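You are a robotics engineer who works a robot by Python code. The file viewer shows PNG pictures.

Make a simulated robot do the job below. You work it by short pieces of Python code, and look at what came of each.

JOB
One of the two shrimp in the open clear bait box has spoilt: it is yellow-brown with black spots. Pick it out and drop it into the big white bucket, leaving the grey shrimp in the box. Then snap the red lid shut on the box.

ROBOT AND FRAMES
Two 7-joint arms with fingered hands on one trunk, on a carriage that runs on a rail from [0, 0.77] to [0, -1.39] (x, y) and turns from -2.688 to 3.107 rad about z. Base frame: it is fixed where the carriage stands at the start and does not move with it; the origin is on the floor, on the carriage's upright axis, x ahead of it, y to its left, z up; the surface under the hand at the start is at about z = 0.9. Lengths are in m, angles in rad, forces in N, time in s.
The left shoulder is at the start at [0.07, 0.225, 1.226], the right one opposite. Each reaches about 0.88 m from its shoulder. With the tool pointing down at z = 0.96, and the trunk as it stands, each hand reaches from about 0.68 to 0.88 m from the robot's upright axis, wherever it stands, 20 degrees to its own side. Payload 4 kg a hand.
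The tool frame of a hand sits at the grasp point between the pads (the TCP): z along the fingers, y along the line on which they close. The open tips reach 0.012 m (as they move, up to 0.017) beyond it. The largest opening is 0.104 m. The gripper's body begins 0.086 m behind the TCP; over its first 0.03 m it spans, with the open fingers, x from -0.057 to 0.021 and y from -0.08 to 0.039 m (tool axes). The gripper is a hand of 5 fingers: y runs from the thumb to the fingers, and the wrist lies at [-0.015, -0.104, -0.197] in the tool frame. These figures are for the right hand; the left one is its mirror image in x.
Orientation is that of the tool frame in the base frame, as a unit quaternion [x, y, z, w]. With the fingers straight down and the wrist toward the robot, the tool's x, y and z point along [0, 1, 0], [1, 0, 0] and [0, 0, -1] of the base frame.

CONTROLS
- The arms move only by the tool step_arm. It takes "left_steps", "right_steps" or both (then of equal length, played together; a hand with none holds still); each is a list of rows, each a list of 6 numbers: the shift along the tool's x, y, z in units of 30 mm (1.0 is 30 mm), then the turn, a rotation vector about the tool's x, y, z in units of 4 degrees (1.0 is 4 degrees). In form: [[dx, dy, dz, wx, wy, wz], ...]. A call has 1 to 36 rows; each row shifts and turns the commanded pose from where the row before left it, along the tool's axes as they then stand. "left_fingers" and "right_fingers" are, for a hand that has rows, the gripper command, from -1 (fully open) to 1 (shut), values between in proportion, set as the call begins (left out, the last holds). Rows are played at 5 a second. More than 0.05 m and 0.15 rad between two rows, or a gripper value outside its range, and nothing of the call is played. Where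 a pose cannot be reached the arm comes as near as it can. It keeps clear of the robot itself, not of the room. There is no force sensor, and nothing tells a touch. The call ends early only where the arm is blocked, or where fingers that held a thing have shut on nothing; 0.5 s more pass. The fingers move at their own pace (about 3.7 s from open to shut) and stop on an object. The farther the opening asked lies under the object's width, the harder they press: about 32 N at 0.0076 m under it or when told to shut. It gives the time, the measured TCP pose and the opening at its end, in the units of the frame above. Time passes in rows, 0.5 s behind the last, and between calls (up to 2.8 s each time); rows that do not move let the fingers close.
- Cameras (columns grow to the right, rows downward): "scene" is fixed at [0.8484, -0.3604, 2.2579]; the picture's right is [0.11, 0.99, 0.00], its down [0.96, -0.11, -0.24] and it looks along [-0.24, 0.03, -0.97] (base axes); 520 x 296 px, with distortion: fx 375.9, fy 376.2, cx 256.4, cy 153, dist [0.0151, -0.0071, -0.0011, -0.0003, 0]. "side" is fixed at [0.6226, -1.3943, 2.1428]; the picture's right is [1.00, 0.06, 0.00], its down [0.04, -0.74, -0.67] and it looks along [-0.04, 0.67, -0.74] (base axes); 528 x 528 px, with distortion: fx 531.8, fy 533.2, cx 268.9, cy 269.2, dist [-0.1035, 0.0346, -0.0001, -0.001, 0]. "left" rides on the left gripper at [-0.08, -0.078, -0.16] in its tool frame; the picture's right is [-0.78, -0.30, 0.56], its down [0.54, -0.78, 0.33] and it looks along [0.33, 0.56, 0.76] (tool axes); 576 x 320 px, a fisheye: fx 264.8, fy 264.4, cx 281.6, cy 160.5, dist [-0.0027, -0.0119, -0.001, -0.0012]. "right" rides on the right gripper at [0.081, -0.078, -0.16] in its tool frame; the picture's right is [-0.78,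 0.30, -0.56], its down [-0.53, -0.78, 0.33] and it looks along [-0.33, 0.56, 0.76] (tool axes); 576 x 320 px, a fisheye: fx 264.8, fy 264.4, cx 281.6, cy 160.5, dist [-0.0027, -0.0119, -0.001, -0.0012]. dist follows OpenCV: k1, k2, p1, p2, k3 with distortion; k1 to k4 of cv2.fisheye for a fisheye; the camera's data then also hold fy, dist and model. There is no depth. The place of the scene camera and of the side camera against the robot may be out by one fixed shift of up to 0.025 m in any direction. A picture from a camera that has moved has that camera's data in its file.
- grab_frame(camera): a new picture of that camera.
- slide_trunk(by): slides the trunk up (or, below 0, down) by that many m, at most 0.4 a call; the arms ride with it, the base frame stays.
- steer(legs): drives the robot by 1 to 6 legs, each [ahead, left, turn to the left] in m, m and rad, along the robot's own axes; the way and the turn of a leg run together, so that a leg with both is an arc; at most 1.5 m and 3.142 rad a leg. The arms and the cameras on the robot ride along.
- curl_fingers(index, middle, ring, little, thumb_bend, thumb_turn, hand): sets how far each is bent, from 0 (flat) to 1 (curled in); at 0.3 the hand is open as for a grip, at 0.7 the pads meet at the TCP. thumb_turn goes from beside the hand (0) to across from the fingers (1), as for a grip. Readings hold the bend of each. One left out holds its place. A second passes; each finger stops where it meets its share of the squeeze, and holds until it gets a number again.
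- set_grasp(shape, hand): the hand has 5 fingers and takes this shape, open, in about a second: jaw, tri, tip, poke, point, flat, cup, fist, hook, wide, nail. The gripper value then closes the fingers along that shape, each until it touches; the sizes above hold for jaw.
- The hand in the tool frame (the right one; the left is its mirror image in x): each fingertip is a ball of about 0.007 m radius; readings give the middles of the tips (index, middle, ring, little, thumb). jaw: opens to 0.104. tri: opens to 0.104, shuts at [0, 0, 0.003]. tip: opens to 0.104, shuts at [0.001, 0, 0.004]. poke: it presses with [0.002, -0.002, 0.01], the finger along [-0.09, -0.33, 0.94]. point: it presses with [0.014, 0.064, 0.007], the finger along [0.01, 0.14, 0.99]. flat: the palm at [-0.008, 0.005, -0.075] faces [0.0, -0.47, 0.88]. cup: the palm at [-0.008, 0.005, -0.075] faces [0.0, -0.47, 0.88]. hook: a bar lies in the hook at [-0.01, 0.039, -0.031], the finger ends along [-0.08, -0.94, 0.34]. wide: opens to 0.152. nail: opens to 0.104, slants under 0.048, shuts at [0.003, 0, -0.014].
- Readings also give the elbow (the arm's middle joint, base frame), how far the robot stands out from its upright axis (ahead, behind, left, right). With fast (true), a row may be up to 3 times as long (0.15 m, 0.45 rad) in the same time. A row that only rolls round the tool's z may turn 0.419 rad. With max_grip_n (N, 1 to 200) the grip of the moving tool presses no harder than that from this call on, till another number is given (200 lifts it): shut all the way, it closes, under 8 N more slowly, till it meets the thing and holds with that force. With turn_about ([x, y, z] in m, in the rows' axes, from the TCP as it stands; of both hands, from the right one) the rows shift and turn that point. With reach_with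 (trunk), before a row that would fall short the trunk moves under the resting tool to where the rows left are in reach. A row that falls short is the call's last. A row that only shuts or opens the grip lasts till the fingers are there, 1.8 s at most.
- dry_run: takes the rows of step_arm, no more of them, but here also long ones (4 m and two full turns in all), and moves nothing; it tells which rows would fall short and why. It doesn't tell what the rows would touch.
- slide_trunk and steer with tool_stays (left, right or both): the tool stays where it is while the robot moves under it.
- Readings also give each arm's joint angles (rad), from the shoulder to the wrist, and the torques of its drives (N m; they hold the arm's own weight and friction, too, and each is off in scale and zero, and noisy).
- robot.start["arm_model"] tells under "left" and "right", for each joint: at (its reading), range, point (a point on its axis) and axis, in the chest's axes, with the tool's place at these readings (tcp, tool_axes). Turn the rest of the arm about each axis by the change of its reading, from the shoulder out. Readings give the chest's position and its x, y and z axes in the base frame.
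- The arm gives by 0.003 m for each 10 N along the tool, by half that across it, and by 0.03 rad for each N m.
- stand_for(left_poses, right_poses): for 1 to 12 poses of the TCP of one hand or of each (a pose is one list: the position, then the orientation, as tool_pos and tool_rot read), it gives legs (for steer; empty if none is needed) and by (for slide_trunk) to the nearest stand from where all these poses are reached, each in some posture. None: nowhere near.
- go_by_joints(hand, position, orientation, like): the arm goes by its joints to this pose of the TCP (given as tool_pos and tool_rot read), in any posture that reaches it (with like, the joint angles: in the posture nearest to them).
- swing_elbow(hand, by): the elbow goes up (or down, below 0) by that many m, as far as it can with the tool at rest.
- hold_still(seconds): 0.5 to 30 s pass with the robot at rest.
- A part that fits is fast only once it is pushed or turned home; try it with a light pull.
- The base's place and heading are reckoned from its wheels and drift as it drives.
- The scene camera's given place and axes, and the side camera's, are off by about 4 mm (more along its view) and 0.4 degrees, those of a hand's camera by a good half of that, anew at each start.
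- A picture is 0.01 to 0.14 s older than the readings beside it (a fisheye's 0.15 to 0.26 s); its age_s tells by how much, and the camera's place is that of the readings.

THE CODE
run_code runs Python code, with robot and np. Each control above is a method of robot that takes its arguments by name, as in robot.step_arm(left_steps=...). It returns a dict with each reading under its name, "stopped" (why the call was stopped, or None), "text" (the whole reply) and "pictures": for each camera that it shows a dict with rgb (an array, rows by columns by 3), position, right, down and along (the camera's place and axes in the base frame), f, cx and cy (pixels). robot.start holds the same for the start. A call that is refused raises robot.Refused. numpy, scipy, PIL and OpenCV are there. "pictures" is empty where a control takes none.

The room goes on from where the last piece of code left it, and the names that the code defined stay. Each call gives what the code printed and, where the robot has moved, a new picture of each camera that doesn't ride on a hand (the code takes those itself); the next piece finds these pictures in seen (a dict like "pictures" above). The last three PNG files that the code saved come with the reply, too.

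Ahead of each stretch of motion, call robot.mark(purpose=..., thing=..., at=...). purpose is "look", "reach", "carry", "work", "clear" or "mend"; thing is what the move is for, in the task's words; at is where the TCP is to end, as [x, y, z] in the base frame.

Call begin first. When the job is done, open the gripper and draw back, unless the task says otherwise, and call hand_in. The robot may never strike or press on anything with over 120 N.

Request:
begin()

```text
The code runs in /workdir/runs/start0.
time: 0.0
left_tool_pos: [0.5702, 0.0672, 1.3489]
left_tool_rot: [0.707, 0.707, -0.001, 0.0]
left_width: 0.1038
left_shape: jaw
left_bend: [0.3, 0.3, 0.3, 0.3, 0.3, 0.97]
left_fingertips: [[-0.0066, 0.0579, 0.003], [0.0109, 0.0596, 0.0038], [0.028, 0.0601, -0.0003], [0.0424, 0.0566, -0.0192], [0.0001, -0.0591, 0.0024]]
left_joint angles: [2.149, 0.398, -1.412, 1.41, -1.655, 1.691, -2.14]
left_joint torques: [12.1, -1.04, 6.41, -4.79, -0.62, -0.73, -0.13]
left_elbow: [0.34, 0.3373, 1.4047]
right_tool_pos: [0.5033, -0.3436, 1.2844]
right_tool_rot: [0.707, 0.707, 0.0, 0.0]
right_width: 0.1036
right_shape: jaw
right_bend: [0.3, 0.3, 0.3, 0.3, 0.3, 0.97]
right_fingertips: [[0.0063, 0.0583, 0.003], [-0.0105, 0.0591, 0.0034], [-0.0284, 0.0588, -0.0006], [-0.043, 0.0568, -0.0192], [-0.0001, -0.0595, 0.0017]]
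right_joint angles: [1.602, 1.054, -0.747, 1.815, -1.799, 1.897, -2.539]
right_joint torques: [14.03, 0.24, 5.83, -0.62, -0.32, -0.62, -0.01]
right_elbow: [0.2485, -0.5126, 1.2457]
trunk travel left (down, up): [-0.721, 0.219]
robot x, y, heading: [-0.0027, -0.0008, 0.0]
stands out: [0.646, 0.228, 0.99, 1.61]
chest position: [0.0001, -0.0007, 1.225]
chest axes: [[1.0, 0.0, 0.0], [0.0, 1.0, 0.0], [0.0, 0.0, 1.0]]
at 0 s; pictures: scene, side
```

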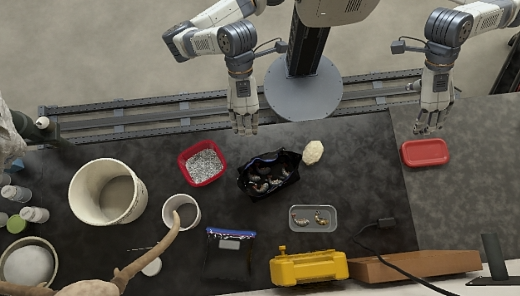

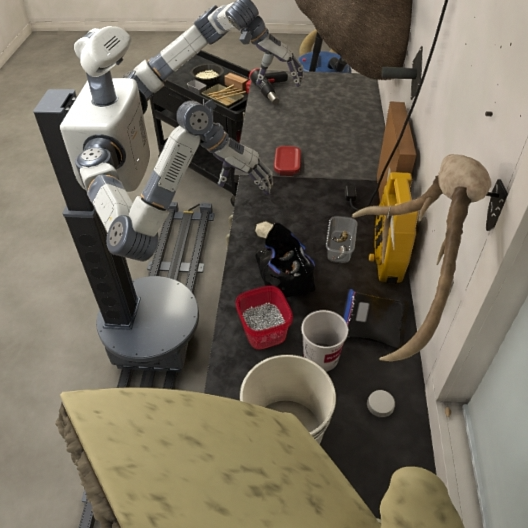

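```python
import cv2, numpy as np
from PIL import Image
S=robot.start
print(S.keys())
for k,p in S['pictures'].items():
    print(k,{a:b for a,b in p.items() if a!='rgb'})
print(S['arm_model'])
def save(img,name,box=None,sc=1):
    im=Image.fromarray(np.asarray(img).astype(np.uint8))
    if box: im=im.crop(box)
    im=im.resize((int(im.width*sc),int(im.height*sc)),Image.BICUBIC); im.save(name)
save(S['pictures']['scene']['rgb'],'a.png',None,3)
L=robot.grab_frame(camera='left');R=robot.grab_frame(camera='right')
print(L.keys())
save(L['pictures']['left']['rgb'],'b.png',None,2)
save(R['pictures']['right']['rgb'],'c.png',None,2)
```

```text
dict_keys(['stopped', 'text', 'time', 'left_tool_pos', 'left_tool_rot', 'left_width', 'left_shape', 'left_bend', 'left_fingertips', 'left_joint angles', 'left_joint torques', 'left_elbow', 'right_tool_pos', 'right_tool_rot', 'right_width', 'right_shape', 'right_bend', 'right_fingertips', 'right_joint angles', 'right_joint torques', 'right_elbow', 'trunk travel left (down, up)', 'robot x, y, heading', 'stands out', 'chest position', 'chest axes', 'pictures', 'arm_model'])
scene {'position': array([ 0.8484, -0.3604,  2.2579]), 'right': array([0.1089, 0.9941, 0.    ]), 'down': array([ 0.964 , -0.1056, -0.2439]), 'along': array([-0.2424,  0.0266, -0.9698]), 'f': 375.9, 'cx': 256.4, 'cy': 153.0, 'fy': 376.2, 'dist': array([ 0.0151, -0.0071, -0.0011, -0.0003,  0.    ]), 'model': 'radial', 'age_s': 0.055}
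right {'position': array([ 0.4261, -0.2616,  1.4449]), 'right': array([ 0.2962, -0.7755,  0.5575]), 'down': array([-0.7761, -0.5356, -0.3328]), 'along': array([ 0.5567, -0.334 , -0.7605]), 'f': 264.8, 'cx': 281.6, 'cy': 160.5, 'fy': 264.4, 'dist': array([-0.0027, -0.0119, -0.001 , -0.0012]), 'model': 'fisheye', 'age_s': 0.167}
left {'position': array([ 0.491 , -0.0151,  1.5089]), 'right': array([-0.2973, -0.7763, -0.5558]), 'down': array([-0.7767,  0.5352, -0.332 ]), 'along': array([ 0.5553,  0.333 , -0.7621]), 'f': 264.8, 'cx': 281.6, 'cy': 160.5, 'fy': 264.4, 'dist': array([-0.0027, -0.0119, -0.001 , -0.0012]), 'model': 'fisheye', 'age_s': 0.214}
side {'position': array([ 0.6226, -1.3943,  2.1428]), 'right': array([0.9982, 0.0603, 0.    ]), 'down': array([ 0.0446, -0.7377, -0.6737]), 'along': array([-0.0406,  0.6724, -0.739 ]), 'f': 531.8, 'cx': 268.9, 'cy': 269.2, 'fy': 533.2, 'dist': array([-1.035e-01,  3.460e-02, -1.000e-04, -1.000e-03,  0.000e+00]), 'model': 'radial', 'age_s': 0.086}
{'left': {'at': [2.14867, 0.39794, -1.41145, 1.40953, -1.65457, 1.69122, -2.1403], 'range': [[-1.15192, 2.96706], [-0.40143, 2.56563], [-2.56563, 2.56563], [0.03491, 2.51327], [-2.86234, 2.86234], [-2.00713, 2.00713], [-3.00197, 3.00197]], 'point': [[0.07, 0.155, 0.0], [0.07, 0.225, 0.0], [0.1487, 0.2645, 0.0514], [0.3372, 0.3385, 0.1781], [0.388, 0.2635, 0.2297], [0.4652, 0.0815, 0.3208], [0.4983, 0.0815, 0.2768]], 'axis': [[0.0, -1.0, 0.0], [-0.5462, 0.0, 0.8376], [-0.7722, -0.3875, -0.5036], [0.5908, -0.1463, -0.7934], [-0.3546, 0.8362, -0.4183], [0.6726, 0.5389, 0.5071], [-0.6021, 0.0003, 0.7984]], 'slides': [False, False, False, False, False, False, False], 'tcp': [0.5697, 0.0665, 0.1235], 'tool_axes': [[0.0004, 1.0, -0.0001], [1.0, -0.0004, 0.0004], [0.0004, -0.0001, -1.0]]}, 'right':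 {'at': [1.60204, 1.05366, -0.747, 1.81584, -1.79874, 1.89665, -2.53928], 'range': [[-1.15192, 2.96706], [-0.40143, 2.56563], [-2.56563, 2.56563], [0.03491, 2.51327], [-2.86234, 2.86234], [-2.00713, 2.00713], [-3.00197, 3.00197]], 'point': [[0.07, -0.155, 0.0], [0.07, -0.225, 0.0], [0.1204, -0.3137, 0.0016], [0.2493, -0.5138, 0.0203], [0.3057, -0.4741, 0.0985], [0.3995, -0.3573, 0.2564], [0.4326, -0.3573, 0.2125]], 'axis': [[0.0, -1.0, 0.0], [0.0312, 0.0, -0.9995], [0.4941, -0.8693, 0.0154], [-0.6587, -0.3627, 0.6592], [0.4307, 0.5367, 0.7256], [-0.4521, 0.8241, -0.3412], [0.6021, -0.0003, -0.7984]], 'slides': [False, False, False, False, False, False, False], 'tcp': [0.504, -0.3424, 0.0592], 'tool_axes': [[0.0003, 1.0, -0.0001], [1.0, -0.0003, 0.0003], [0.0003, -0.0001, -1.0]]}}
dict_keys(['stopped', 'text', 'taken', 'pictures'])
at 0 s; pictures: a.png, b.png, c.png
```

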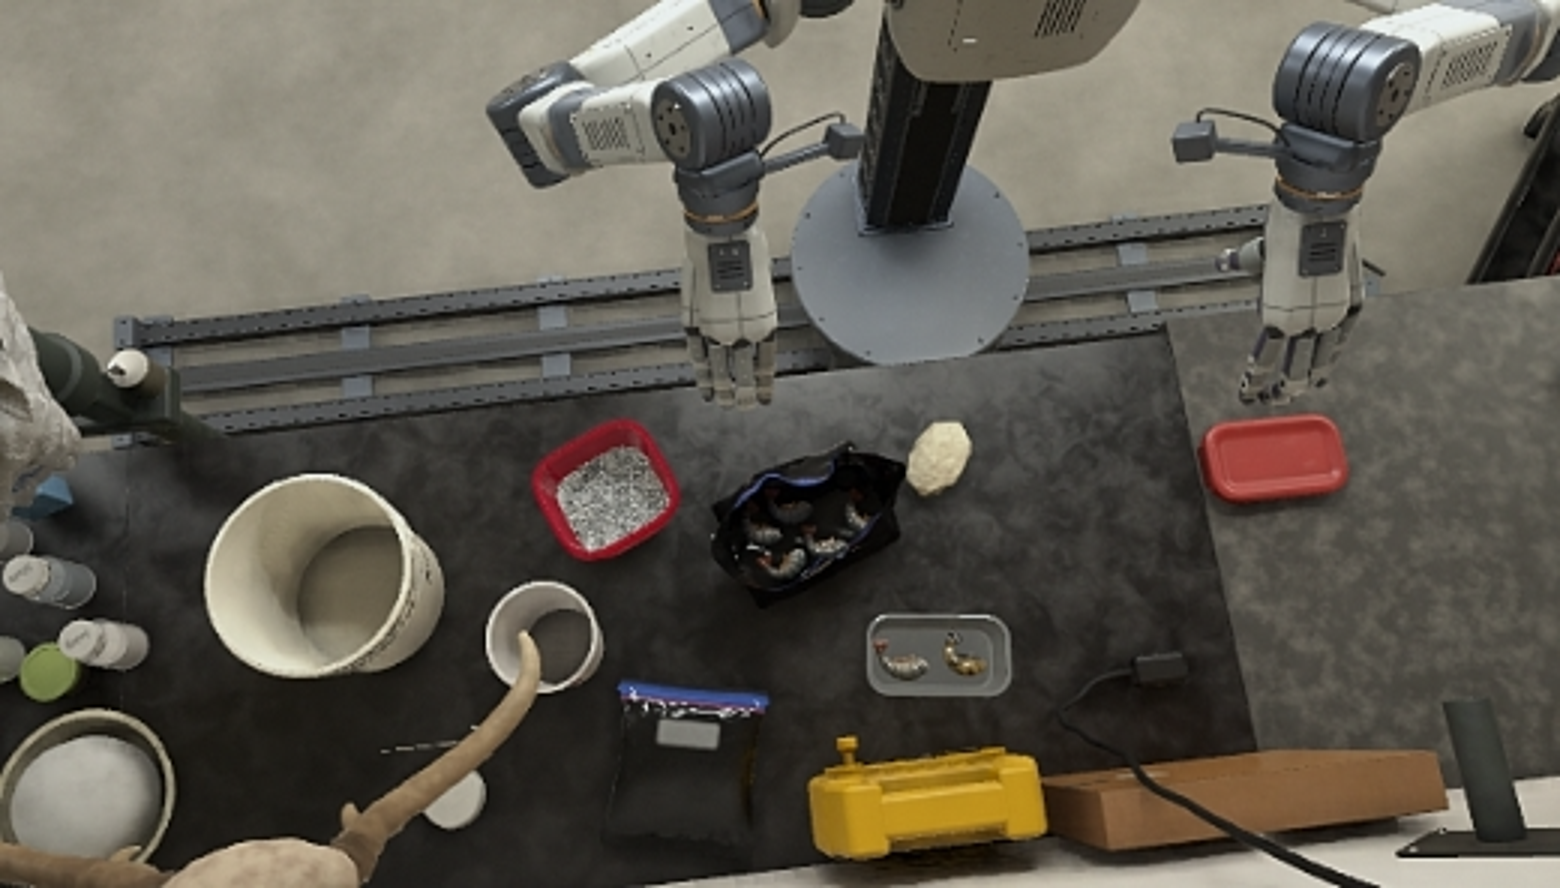

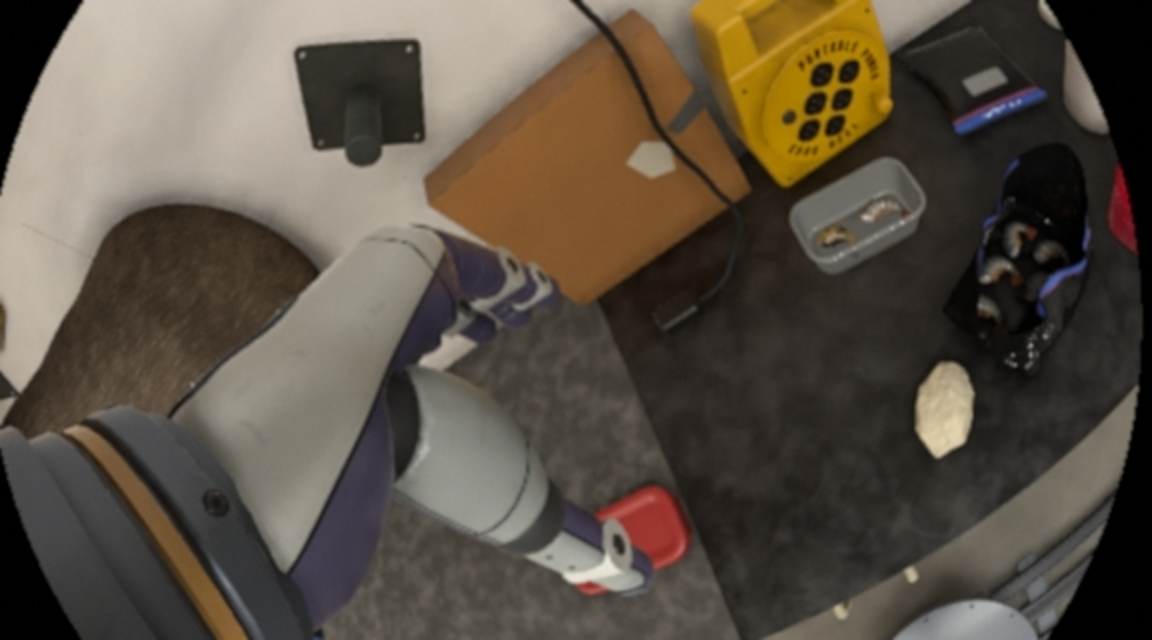

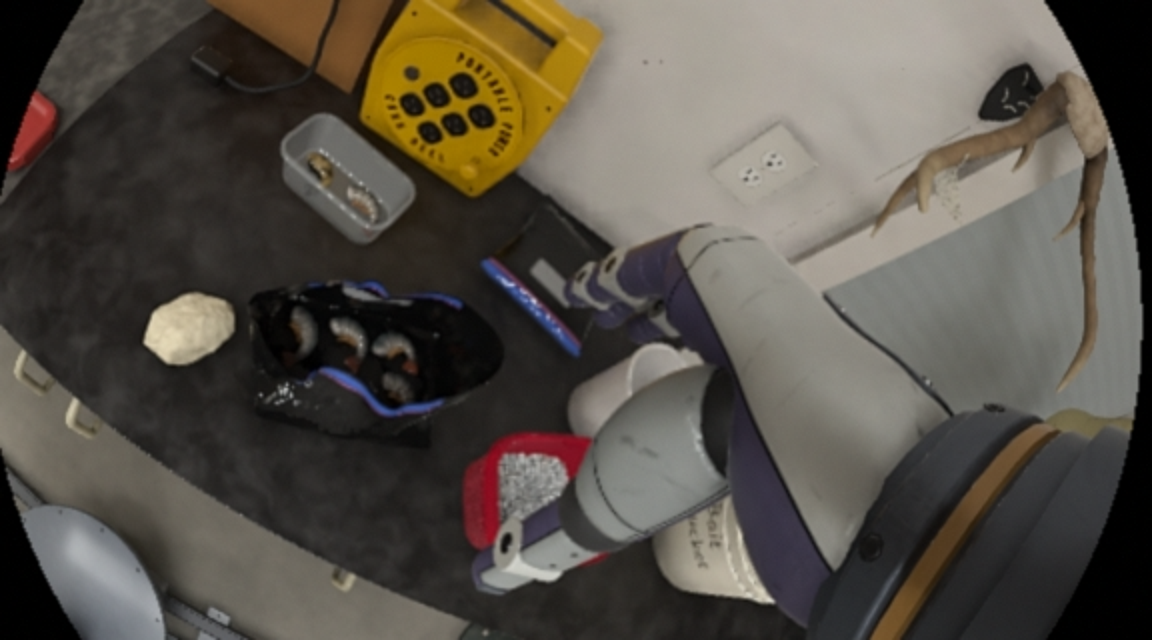

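```python
from scipy.spatial.transform import Rotation as Rot
def Kd(p): return np.array([[p['f'],0,p['cx']],[0,p.get('fy',p['f']),p['cy']],[0,0,1.]]),np.array(p['dist'],float)
def Rm(p): return np.stack([p['right'],p['down'],p['along']],1)
def ray(p,uv):
    K,d=Kd(p); uv=np.array(uv,float).reshape(-1,1,2)
    n=(cv2.fisheye.undistortPoints(uv,K,d) if p['model']=='fisheye' else cv2.undistortPoints(uv,K,d)).reshape(-1,2)
    v=np.c_[n,np.ones(len(n))]@Rm(p).T
    return v/np.linalg.norm(v,axis=1,keepdims=True)
def onz(p,uv,z):
    v=ray(p,uv); t=(z-p['position'][2])/v[:,2]
    return (p['position']+v*t[:,None]).squeeze()
def proj(p,X):
    K,d=Kd(p); Xc=(np.array(X,float).reshape(-1,3)-p['position'])@Rm(p)
    if p['model']=='fisheye':
        r=np.hypot(Xc[:,0],Xc[:,1]);th=np.arctan2(r,Xc[:,2]);t2=th*th
        td=th*(1+d[0]*t2+d[1]*t2**2+d[2]*t2**3+d[3]*t2**4)
        s=td/np.maximum(r,1e-9)
        return np.c_[K[0,0]*Xc[:,0]*s+K[0,2],K[1,1]*Xc[:,1]*s+K[1,2]]
    return cv2.projectPoints(Xc,np.zeros(3),np.zeros(3),K,d)[0].reshape(-1,2)
def tri(obs):
    A=np.zeros((3,3));b=np.zeros(3)
    for p,uv in obs:
        v=ray(p,uv)[0];M=np.eye(3)-np.outer(v,v);A+=M;b+=M@p['position']
    X=np.linalg.solve(A,b)
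    return X,[np.round(proj(p,X)[0]-uv,1) for p,uv in obs]
P0=dict(S['pictures'])
P0['left']=L['pictures']['left'];P0['right']=R['pictures']['right']
def crop(p,box,sc,grid=10):
    im=cv2.resize(np.ascontiguousarray(p['rgb'][box[1]:box[3],box[0]:box[2]]).astype(np.uint8),None,fx=sc,fy=sc,interpolation=cv2.INTER_CUBIC)
    for u in range((box[0]//grid+1)*grid,box[2],grid):
        x=int((u-box[0]+.5)*sc);cv2.line(im,(x,0),(x,8),(0,255,0),1);cv2.putText(im,str(u),(x-12,20),0,.4,(0,255,0),1)
    for v in range((box[1]//grid+1)*grid,box[3],grid):
        y=int((v-box[1]+.5)*sc);cv2.line(im,(0,y),(8,y),(0,255,0),1);cv2.putText(im,str(v),(10,y+4),0,.4,(0,255,0),1)
    return im
def mosaic(ims,name,cols=2):
    H=max(i.shape[0] for i in ims);W=max(i.shape[1] for i in ims)
    rows=(len(ims)+cols-1)//cols
    M=np.zeros((H*rows,W*cols,3),np.uint8)
    for k,i in enumerate(ims): M[(k//cols)*H:(k//cols)*H+i.shape[0],(k%cols)*W:(k%cols)*W+i.shape[1]]=i
    Image.fromarray(M).save(name)
mosaic([crop(P0['scene'],(278,188,348,248),10),crop(P0['side'],(306,208,376,268),10),crop(P0['left'],(385,68,475,148),7.7),crop(P0['right'],(130,48,220,128),7.7)],'a.png')
mosaic([crop(P0['scene'],(390,123,460,183),10),crop(P0['side'],(255,130,325,190),10),crop(P0['left'],(275,230,365,310),7.7),crop(P0['right'],(0,20,90,100),7.7)],'b.png')
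save(P0['side']['rgb'],'c.png',None,2.5)
```

```text
at 0 s; pictures: a.png, b.png, c.png
```

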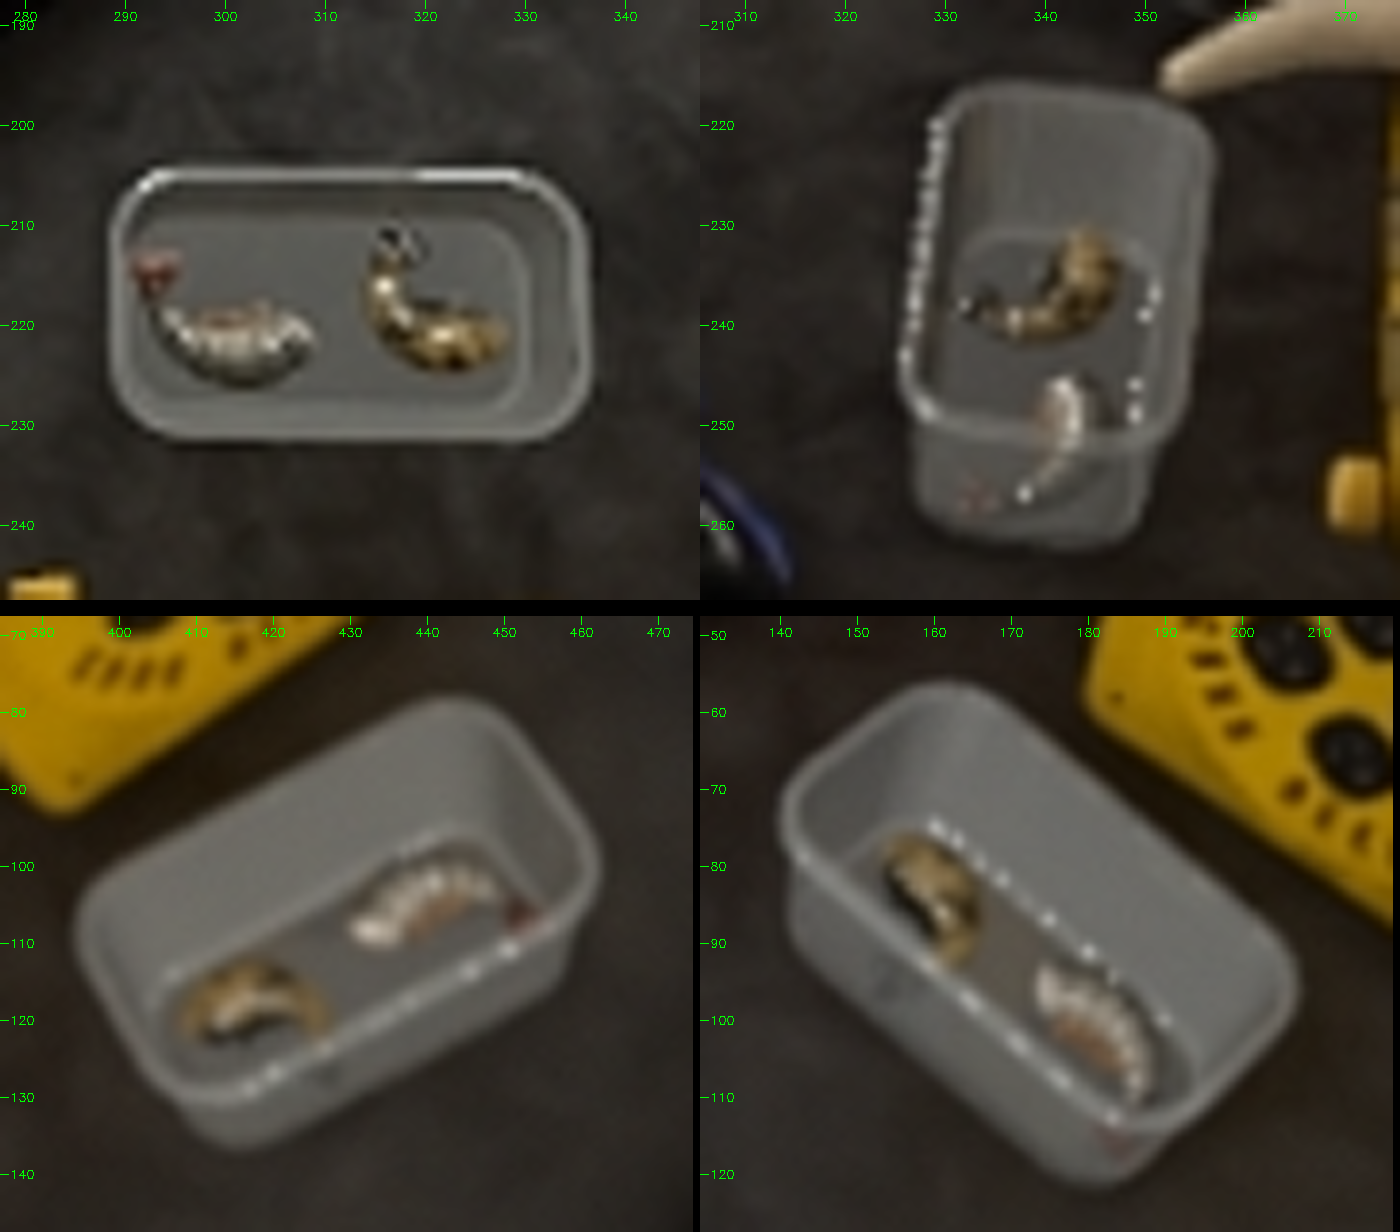

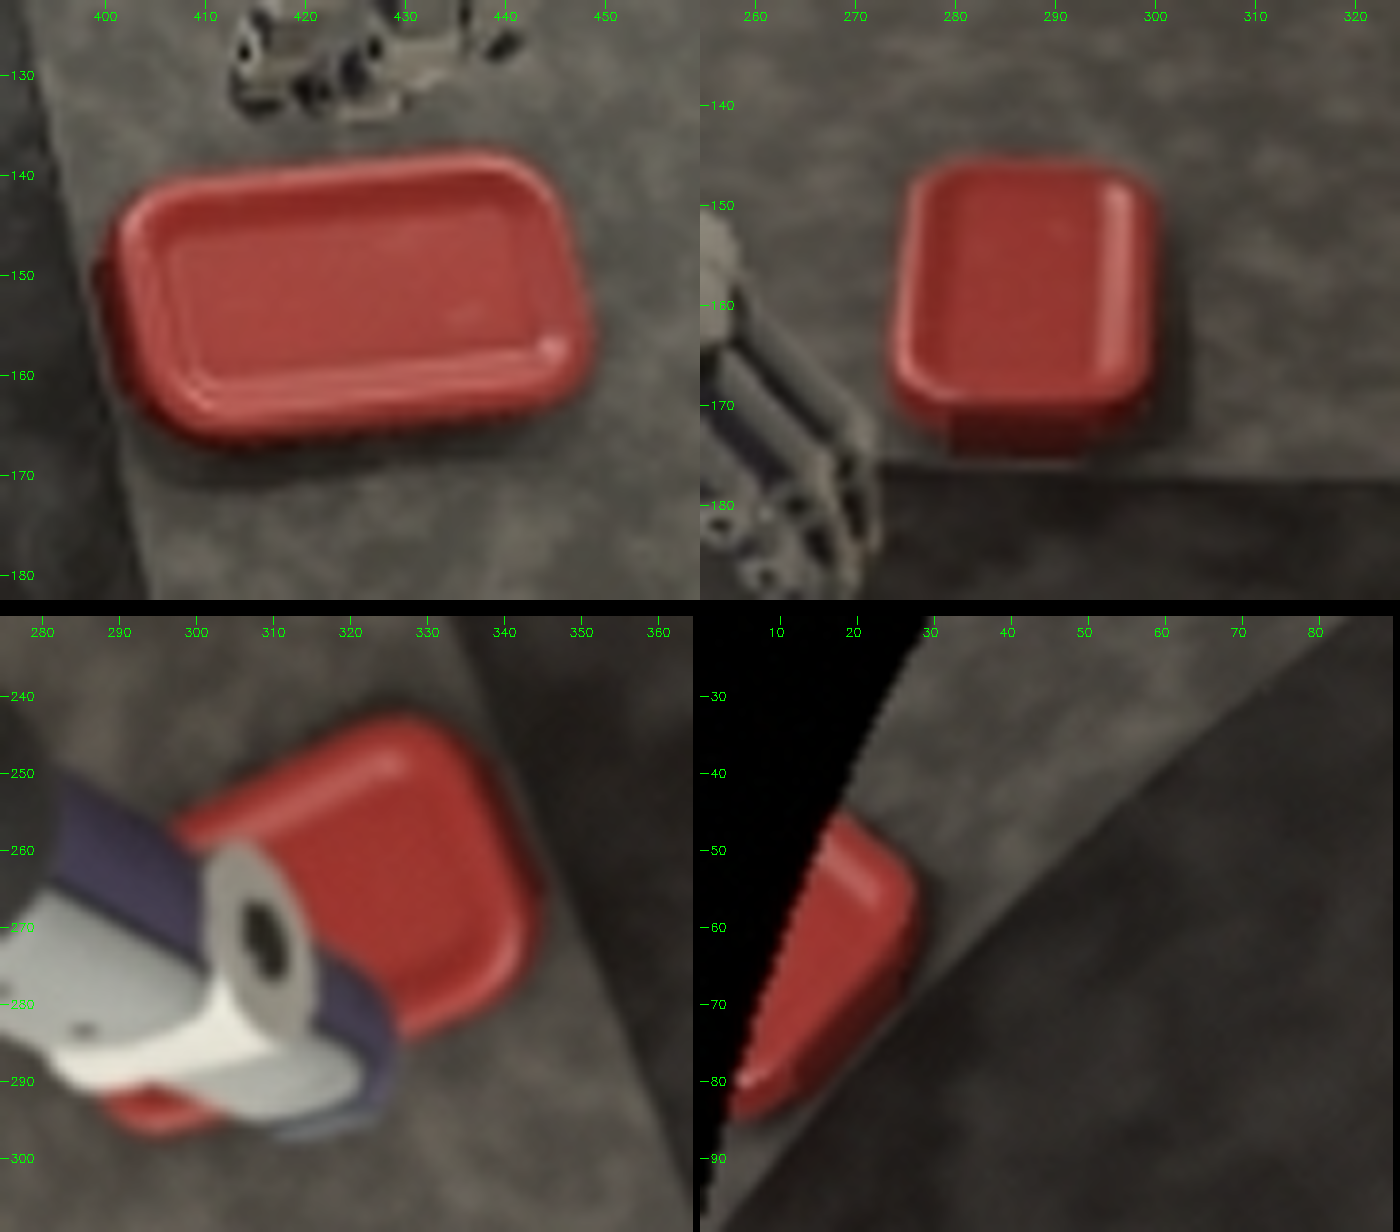

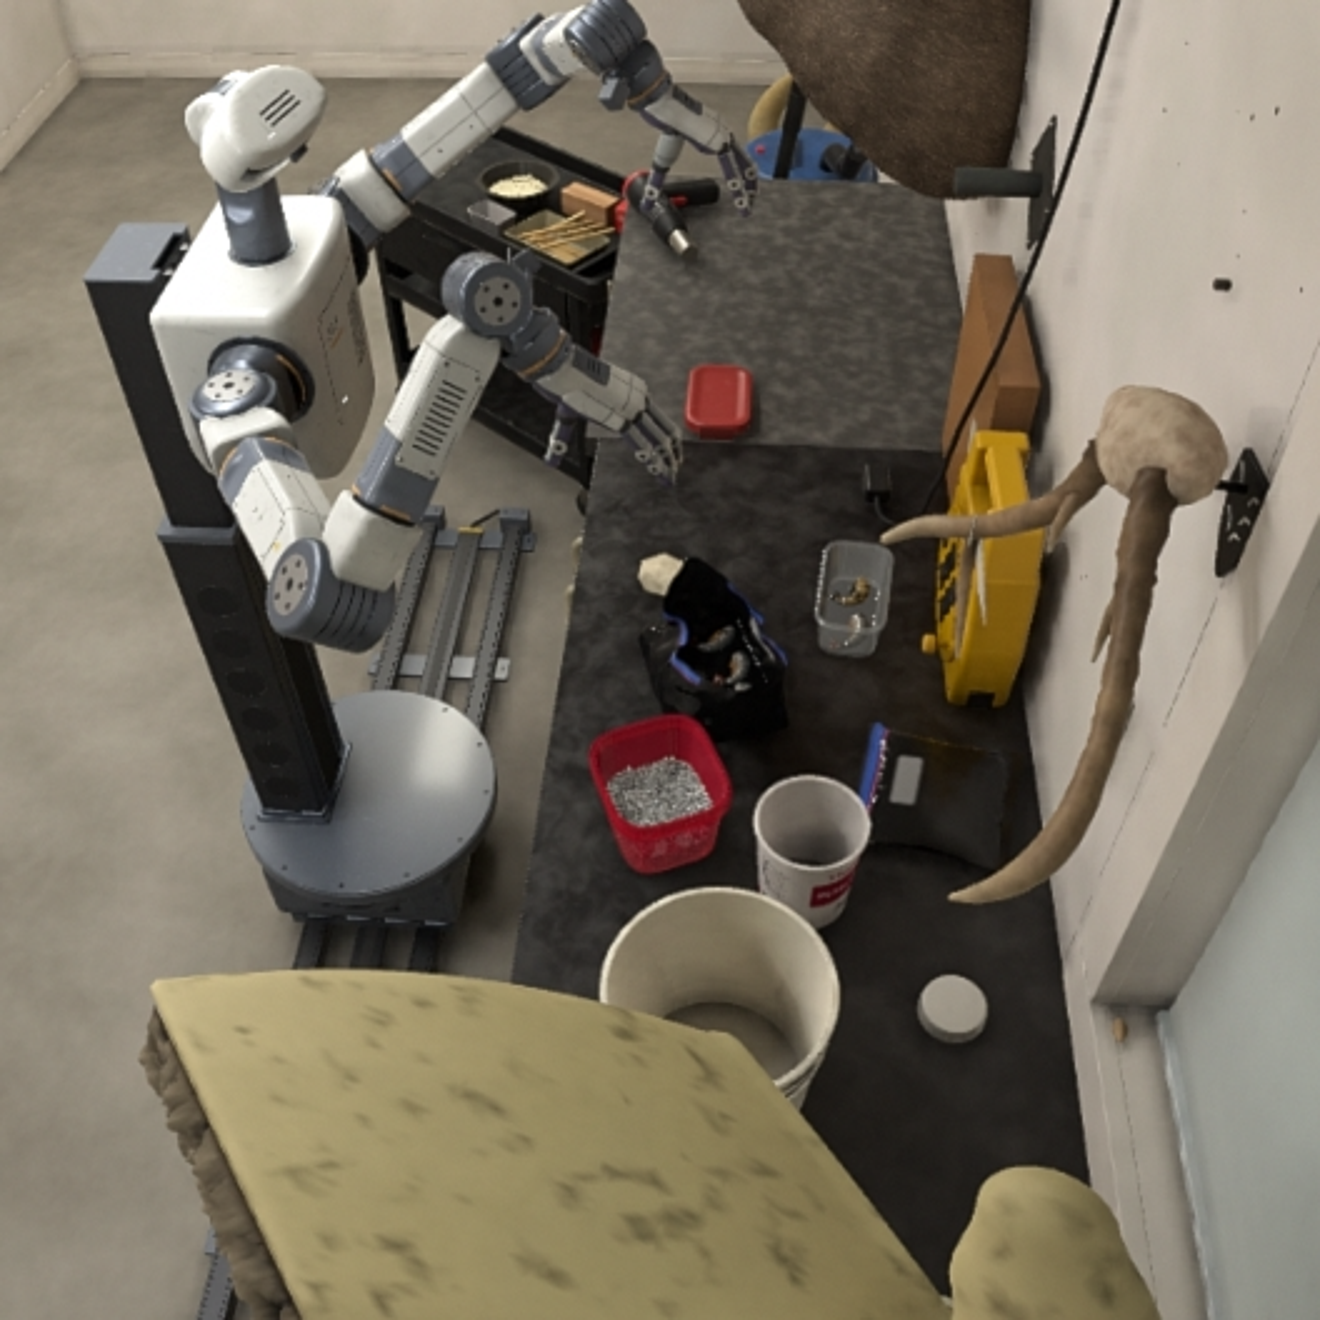

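```python
F={
'tail':dict(scene=(293,215),side=(333,257),left=(452,106.5),right=(183.5,115.5)),
'dough':dict(scene=(312.7,152),side=(264.5,229),left=(472,203.7),right=(94.7,163.7)),
'plug':dict(scene=(386.3,222.3),side=(350.5,191.7),left=(338.3,157.3),right=(105.8,30.8)),
'label':dict(scene=(229,244),side=(362.4,311.7),left=(492,40),right=(275,141)),
'ant1':dict(side=(352.5,215.7),right=(436.8,117.3)),
'ant2':dict(scene=(174.4,210.5),side=(380.2,358.5),right=(530.3,194.8)),
'knob':dict(scene=(282.3,248),side=(371,257),left=(442,52),right=(235,86)),
'zipL':dict(scene=(255.7,233.5),side=(351,290),left=(478,63.5),right=(243,130.5)),
'zipR':dict(scene=(206.5,229),left=(522,46.5),right=(288.5,175.5)),
'ghead':dict(scene=(308.5,221),side=(342,245),left=(430.5,108.5),right=(173.8,93.5)),
}
for k,o in F.items():
    s=k
    for cams in (['left','right'],['scene','side'],list(o)):
        if all(c in o for c in cams):
            X,r=tri([(P0[c],np.array(o[c])) for c in cams]); s+=f' | {np.round(X,4)} {np.round(np.abs(r).max(),1)}'
    print(s)
```

```text
tail | [ 0.7639 -0.2238  0.9158] 1.3 | [ 0.7538 -0.2208  0.9244] 0.5 | [ 0.7556 -0.2221  0.9274] 1.8
dough | [ 0.5489 -0.126   0.9231] 0.3 | [ 0.5338 -0.1202  0.9364] 0.8 | [ 0.5403 -0.1256  0.944 ] 3.2
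plug | [0.8241 0.0886 0.9275] 0.8 | [0.8184 0.0943 0.9364] 1.7 | [0.8181 0.0882 0.9383] 1.8
label | [ 0.8281 -0.4439  0.9532] 1.3 | [ 0.8296 -0.4521  0.9464] 1.1 | [ 0.8314 -0.4496  0.9459] 1.7
ant1 | [ 0.745  -0.5132  1.3443] 10.2
ant2 | [ 0.7791 -0.6377  1.0377] 30.4 | [ 0.7406 -0.706   1.3395] 69.8
knob | [ 0.8655 -0.2833  0.9862] 0.6 | [ 0.861  -0.2767  0.9898] 0.7 | [ 0.8604 -0.2799  0.9928] 1.4
zipL | [ 0.8106 -0.3628  0.9333] 0.5 | [ 0.8037 -0.3581  0.9288] 0.8 | [ 0.8054 -0.3608  0.937 ] 1.3
zipR | [ 0.7662 -0.5129  0.9455] 0.1 | [ 0.7701 -0.5207  0.9374] 1.2
ghead | [ 0.7897 -0.1735  0.9268] 0.6 | [ 0.782  -0.1709  0.9305] 0.9 | [ 0.7834 -0.1728  0.9344] 1.3
at 0 s; pictures: none, as the robot has not moved
```

```python
print('ant1',tri([(P0['scene'],(174.4,210.5)),(P0['side'],(352.5,215.7)),(P0['right'],(436.8,117.3))]))
print('ant2',tri([(P0['side'],(380.2,358.5)),(P0['right'],(530.3,194.8))]))
from scipy.optimize import least_squares
def fitcircle(obs,x0):
    def f(x):
        r=[]
        for p,uv in obs:
            Q=onz(p,uv,x[2]).reshape(-1,3); r+=list(np.hypot(Q[:,0]-x[0],Q[:,1]-x[1])-x[3])
        return r
    s=least_squares(f,x0);return s.x,np.abs(s.fun).max()
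sc=lambda l,k:(np.array(l)+.5)/k-.5
print('bucket',fitcircle([(P0['scene'],sc([(205,585),(310,473),(412,570),(310,677),(240,505),(380,645)],3)),(P0['side'],sc([(600,990),(720,886),(840,985),(640,915),(810,920),(810,1055)],2.5))],[.6,-.8,1.1,.12]))
print('cup',fitcircle([(P0['scene'],sc([(486,637),(541,581),(597,637),(541,692)],3)),(P0['side'],sc([(754,820),(812,774),(871,822),(812,870)],2.5))],[.6,-.6,1.1,.06]))
print('yellow top',tri([(P0['scene'],sc((1040,830),3)),(P0['side'],sc((1030,436),2.5))]))
print('bag top',tri([(P0['scene'],sc((790,480),3)),(P0['side'],sc((680,645),2.5)),(P0['right'],sc((370,405),2))]))
print('red tub',tri([(P0['scene'],sc((680,495),3)),(P0['side'],sc((690,718),2.5))]))
print('post',tri([(P0['scene'],sc((1465,702),3)),(P0['side'],sc((957,182),2.5)),(P0['left'],sc((363,150),2))]))
# rounded rectangle
def rr(cx,cy,yaw,a,b,r,z,n=8,m=6):
    pts=[]
    cs=[(a-r,b-r),(-(a-r),b-r),(-(a-r),-(b-r)),(a-r,-(b-r))]
    for k,(u,v) in enumerate(cs):
        arc=[(u+r*np.cos(t),v+r*np.sin(t)) for t in np.linspace(k*np.pi/2,(k+1)*np.pi/2,n)]
        pts+=arc
        u2,v2=cs[(k+1)%4];t=(k+1)*np.pi/2;nx=np.array((u2+r*np.cos(t),v2+r*np.sin(t)))
        pts+=[tuple(np.array(arc[-1])*(1-s)+nx*s) for s in np.linspace(0,1,m+2)[1:-1]]
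    pts=np.array(pts);c,s=np.cos(yaw),np.sin(yaw)
    return np.c_[cx+c*pts[:,0]-s*pts[:,1],cy+s*pts[:,0]+c*pts[:,1],np.full(len(pts),z)]
def sdrr(Q,cx,cy,yaw,a,b,r):
    c,s=np.cos(yaw),np.sin(yaw);d=Q[:,:2]-[cx,cy]
    u=np.abs(c*d[:,0]+s*d[:,1])-(a-r);v=np.abs(-s*d[:,0]+c*d[:,1])-(b-r)
    return np.hypot(np.maximum(u,0),np.maximum(v,0))+np.minimum(np.maximum(u,v),0)-r
def fromcrop(l,box,scl,off=(0,0)): return (np.array(l,float)-off)/scl-.5+np.array(box[:2])
rim={'scene':fromcrop([(110,260),(110,370),(200,167),(350,166),(500,166),(591,260),(594,370),(200,441),(350,442),(510,442),(130,187),(570,187),(575,423),(130,420)],(278,188),10),
'side':fromcrop([(1000,80),(1120,87),(1215,170),(1195,360),(920,170),(900,350),(950,97),(1197,112)],(306,208),10,(700,0)),
'left':fromcrop([(130,864),(250,795),(390,712),(450,695),(520,732),(580,810),(602,865),(75,935),(100,1000),(140,1065)],(385,68),7.7,(0,616)),
'right':fromcrop([(780,815),(820,757),(890,703),(945,681),(1020,715),(1150,820),(1260,915),(1299,985),(1260,1060)],(130,48),7.7,(700,616))}
def fitrr(obs,x0):
    f=lambda x:np.concatenate([sdrr(onz(p,uv,x[6]).reshape(-1,3),*x[:6]) for p,uv in obs])
    s=least_squares(f,x0);return np.round(s.x,4),np.round(np.abs(s.fun).max(),4)
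for cams in (['left','right'],['scene','side'],list(rim)):
    print(cams,fitrr([(P0[c],rim[c]) for c in cams],[.78,-.16,-.1,.046,.083,.02,.97]))
lid={'scene':fromcrop([(200,178),(330,162),(480,150),(545,175),(572,230),(594,330),(575,385),(520,407),(380,424),(240,437),(150,400),(125,320),(112,240),(135,195)],(390,123),10),
'side':fromcrop([(970,156),(1090,158),(1145,180),(1160,230),(1155,360),(1135,400),(1080,412),(960,410),(905,395),(892,350),(905,220),(925,172)],(255,130),10,(700,0))}
print(fitrr([(P0[c],lid[c]) for c in lid],[.58,.25,0,.046,.083,.02,.93]))
```

```text
ant1 (array([ 0.74555715, -0.52990045,  1.35028245]), [array([6.9, 1. ]), array([-3.9,  8.6]), array([10.6, -5. ])])
ant2 (array([ 0.77518044, -0.92169109,  1.42857444]), [array([ 2.3, -1.5]), array([-0.3,  1.7])])
bucket (array([ 0.62839547, -0.81326943,  1.10262145,  0.10487114]), np.float64(0.004168269176128059))
cup (array([-65.68883717,  13.07565489,   2.19400821,  67.87560445]), np.float64(0.003095295425225686))
yellow top (array([ 0.95690328, -0.12937493,  1.19342482]), [array([-0.1,  3.1]), array([-2.7, -0.4])])
bag top (array([ 0.56206818, -0.3103997 ,  1.00306235]), [array([-1.2,  0.6]), array([-1.1, -0.2]), array([-1.5, -2.2])])
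red tub (array([ 0.57591433, -0.43318457,  1.01827644]), [array([-0.2,  2.4]), array([-2.7, -0.9])])
post (array([0.88038437, 0.18073053, 1.34537107]), [array([-2.4,  2.3]), array([-1.4,  0.8]), array([-4.6,  0.8])])
['left', 'right'] (array([ 0.7821, -0.1666, -0.0986,  0.0458,  0.0805,  0.0266,  0.9678]), np.float64(0.003))
['scene', 'side'] (array([ 0.775 , -0.1621, -0.1151,  0.046 ,  0.0809,  0.0238,  0.9754]), np.float64(0.0056))
['scene', 'side', 'left', 'right'] (array([ 0.7751, -0.1643, -0.1084,  0.046 ,  0.0795,  0.0253,  0.9773]), np.float64(0.0064))
(array([0.5857, 0.2794, 0.0033, 0.0489, 0.0823, 0.0262, 0.9386]), np.float64(0.0081))
at 0 s; pictures: none, as the robot has not moved
```

```python
mosaic([crop(P0['side'],(195,115,295,205),7),crop(P0['side'],(230,10,330,100),7),crop(P0['scene'],(195,55,295,145),7),crop(P0['scene'],(385,55,485,145),7)],'a.png')
mosaic([crop(P0['right'],(220,90,440,310),5)],'b.png',1)
for z in (0.915,0.925):
  print(np.round(onz(P0['scene'],[(327.5,221.5),(323,221.5),(319,220.5),(316.3,217.5),(316,214),(317,211)],z+.008)+[.007,-.004,-.008],4))
```

```text
[[ 0.7945 -0.1073  0.915 ]
 [ 0.7928 -0.123   0.915 ]
 [ 0.7878 -0.1363  0.915 ]
 [ 0.7765 -0.1442  0.915 ]
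 [ 0.7644 -0.1435  0.915 ]
 [ 0.7544 -0.1384  0.915 ]]
[[ 0.7949 -0.1092  0.925 ]
 [ 0.7932 -0.1248  0.925 ]
 [ 0.7883 -0.1381  0.925 ]
 [ 0.7771 -0.1459  0.925 ]
 [ 0.7651 -0.1451  0.925 ]
 [ 0.7552 -0.1401  0.925 ]]
at 0 s; pictures: a.png, b.png
```

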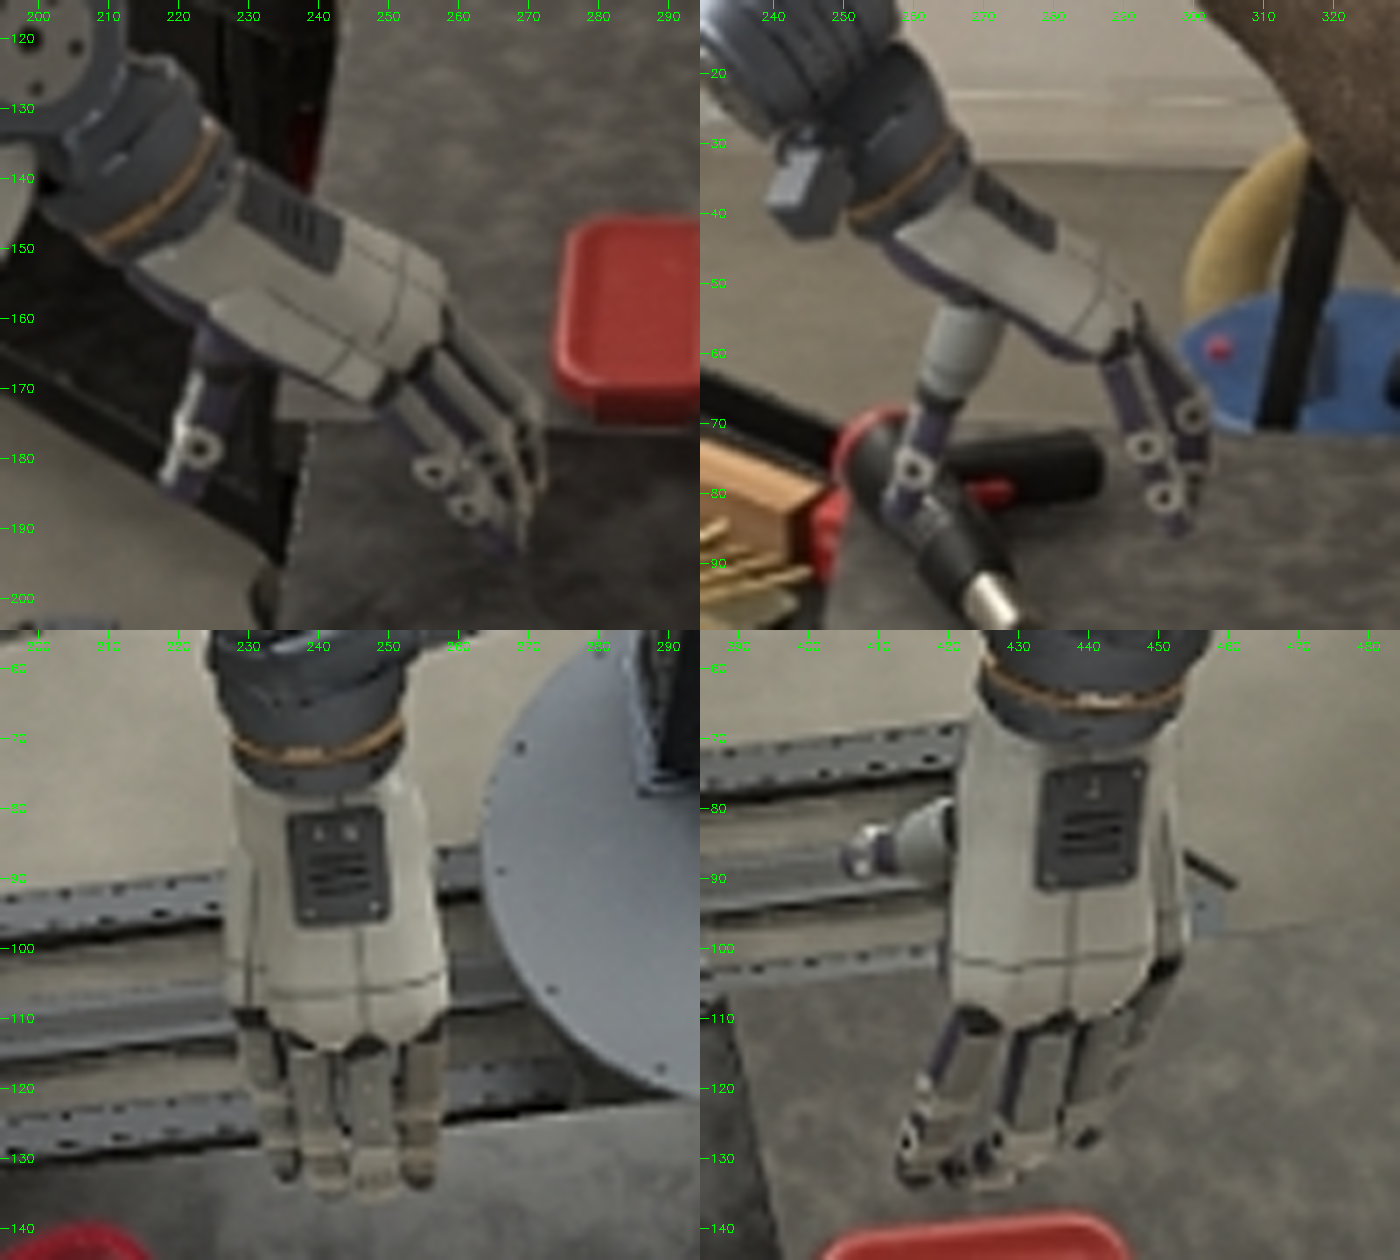

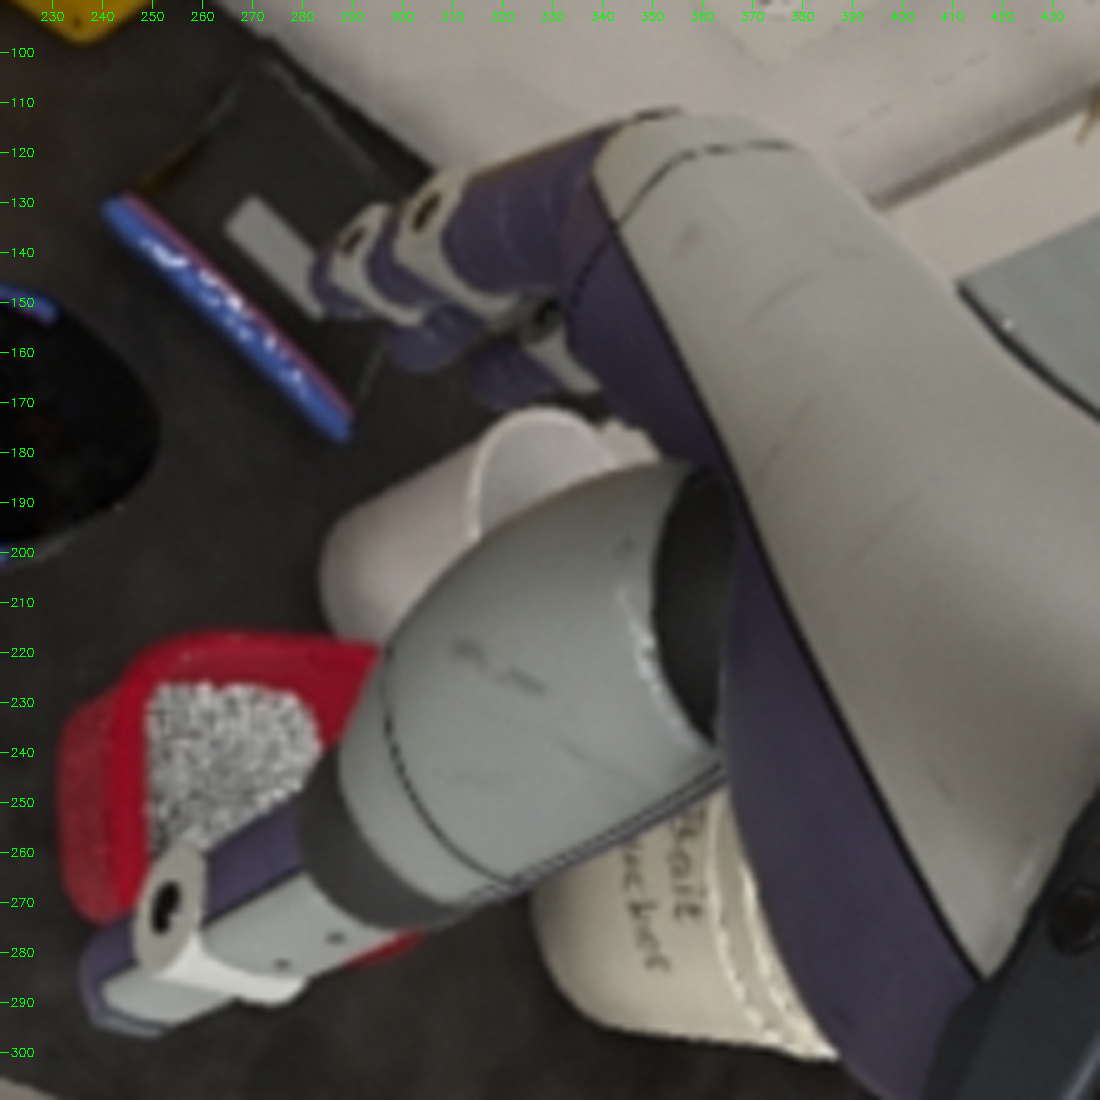

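```python
def pose(st,h): return np.array(st[h+'_tool_pos']),Rot.from_quat(st[h+'_tool_rot']).as_matrix()
def ontoolx(p,uv,st,h,x):
    t,Rt=pose(st,h);o=(p['position']-t)@Rt;v=ray(p,uv)@Rt
    return o+v*((x-o[0])/v[:,0])[:,None]
print(np.round(ontoolx(P0['side'],[(288.5,61),(293,73.3),(295.8,80.3),(298,84),(260,76.5),(258,82),(264.5,66),(268,54)],S,'left',-0.014),3))
print(np.round(ontoolx(P0['right'],[(304.7,132),(289.5,137.7),(252.5,271.2)],S,'right',0.016),3))
print(np.round(ontoolx(P0['right'],[(252.5,271.2),(283,255),(355,210)],S,'right',0.009),3))
t,Rt=pose(S,'right');print(proj(P0['right'],t+np.array(S['right_fingertips'])@Rt.T))
print(proj(P0['scene'],t+np.array(S['right_fingertips'])@Rt.T));print(proj(P0['side'],t+np.array(S['right_fingertips'])@Rt.T))
t,Rt=pose(S,'left');print(proj(P0['scene'],t+np.array(S['left_fingertips'])@Rt.T));print(proj(P0['side'],t+np.array(S['left_fingertips'])@Rt.T))
R0=np.array([[0,1,0],[1,0,0],[0,0,-1.]]).T
def Ry(yaw,pitch=0,roll=0): return Rot.from_euler('z',yaw,degrees=True).as_matrix()@R0@Rot.from_euler('x',pitch,degrees=True).as_matrix()@Rot.from_euler('y',roll,degrees=True).as_matrix()
def PQ(p,R): return [float(a) for a in p]+[float(a) for a in Rot.from_matrix(R).as_quat()]
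for yaw in (-60,-45,-30,-15,0,30,60,85):
    r=robot.stand_for(right_poses=[PQ([.79,-.13,.915],Ry(yaw)),PQ([.79,-.13,1.05],Ry(yaw))]);print(yaw,r['text'])
```

```text
[[-0.014  0.021 -0.088]
 [-0.014  0.035 -0.05 ]
 [-0.014  0.044 -0.029]
 [-0.014  0.051 -0.017]
 [-0.014 -0.061 -0.037]
 [-0.014 -0.067 -0.019]
 [-0.014 -0.048 -0.07 ]
 [-0.014 -0.038 -0.107]]
[[ 0.016  0.051 -0.031]
 [ 0.016  0.057 -0.009]
 [ 0.016 -0.053 -0.027]]
[[ 0.009 -0.051 -0.013]
 [ 0.009 -0.041 -0.041]
 [ 0.009 -0.023 -0.087]]
[[290.63720596 148.52543606]
 [305.25785818 158.57036718]
 [322.8076848  168.10725144]
 [348.52674306 172.02453913]
 [249.13475482 287.38518576]]
[[253.34359568 137.92717611]
 [247.20061366 138.90099889]
 [240.54256091 139.07291539]
 [234.68699994 136.95789534]
 [246.50634998  97.49365043]]
[[270.00716652 189.52810959]
 [269.93291753 193.89931881]
 [269.39295563 197.25369454]
 [268.22715268 195.2050115 ]
 [223.63942325 188.99211317]]
[[412.97996362 139.27198851]
 [419.83889729 139.27209022]
 [427.29075502 138.28791766]
 [436.14495732 134.15731617]
 [406.2300726   95.76365769]]
[[300.09028118  88.96763775]
 [300.74859792  86.34231215]
 [301.06639718  82.32892314]
 [300.24968185  74.23476446]
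 [261.10947116  86.3680985 ]]
-60 legs: [[0.0, 0.0, 1.047]]
by: 0.0
-45 legs: [[0.0, 0.075, 0.0], [0.0, 0.0, 0.524]]
by: 0.0
-30 legs: [[0.0, 0.0, 0.524]]
by: 0.0
-15 legs: [[0.0, 0.0, 0.524]]
by: 0.0
0 legs: [[0.0, 0.0, 0.524]]
by: 0.0
30 legs: [[0.0, 0.0, 0.524]]
by: 0.0
60 legs: [[0.0, -0.075, 0.0], [0.0, 0.0, 1.047]]
by: 0.0
85 legs: [[0.0, -0.15, 0.0], [0.0, 0.0, 1.047]]
by: 0.0
at 0 s; pictures: scene, side
```

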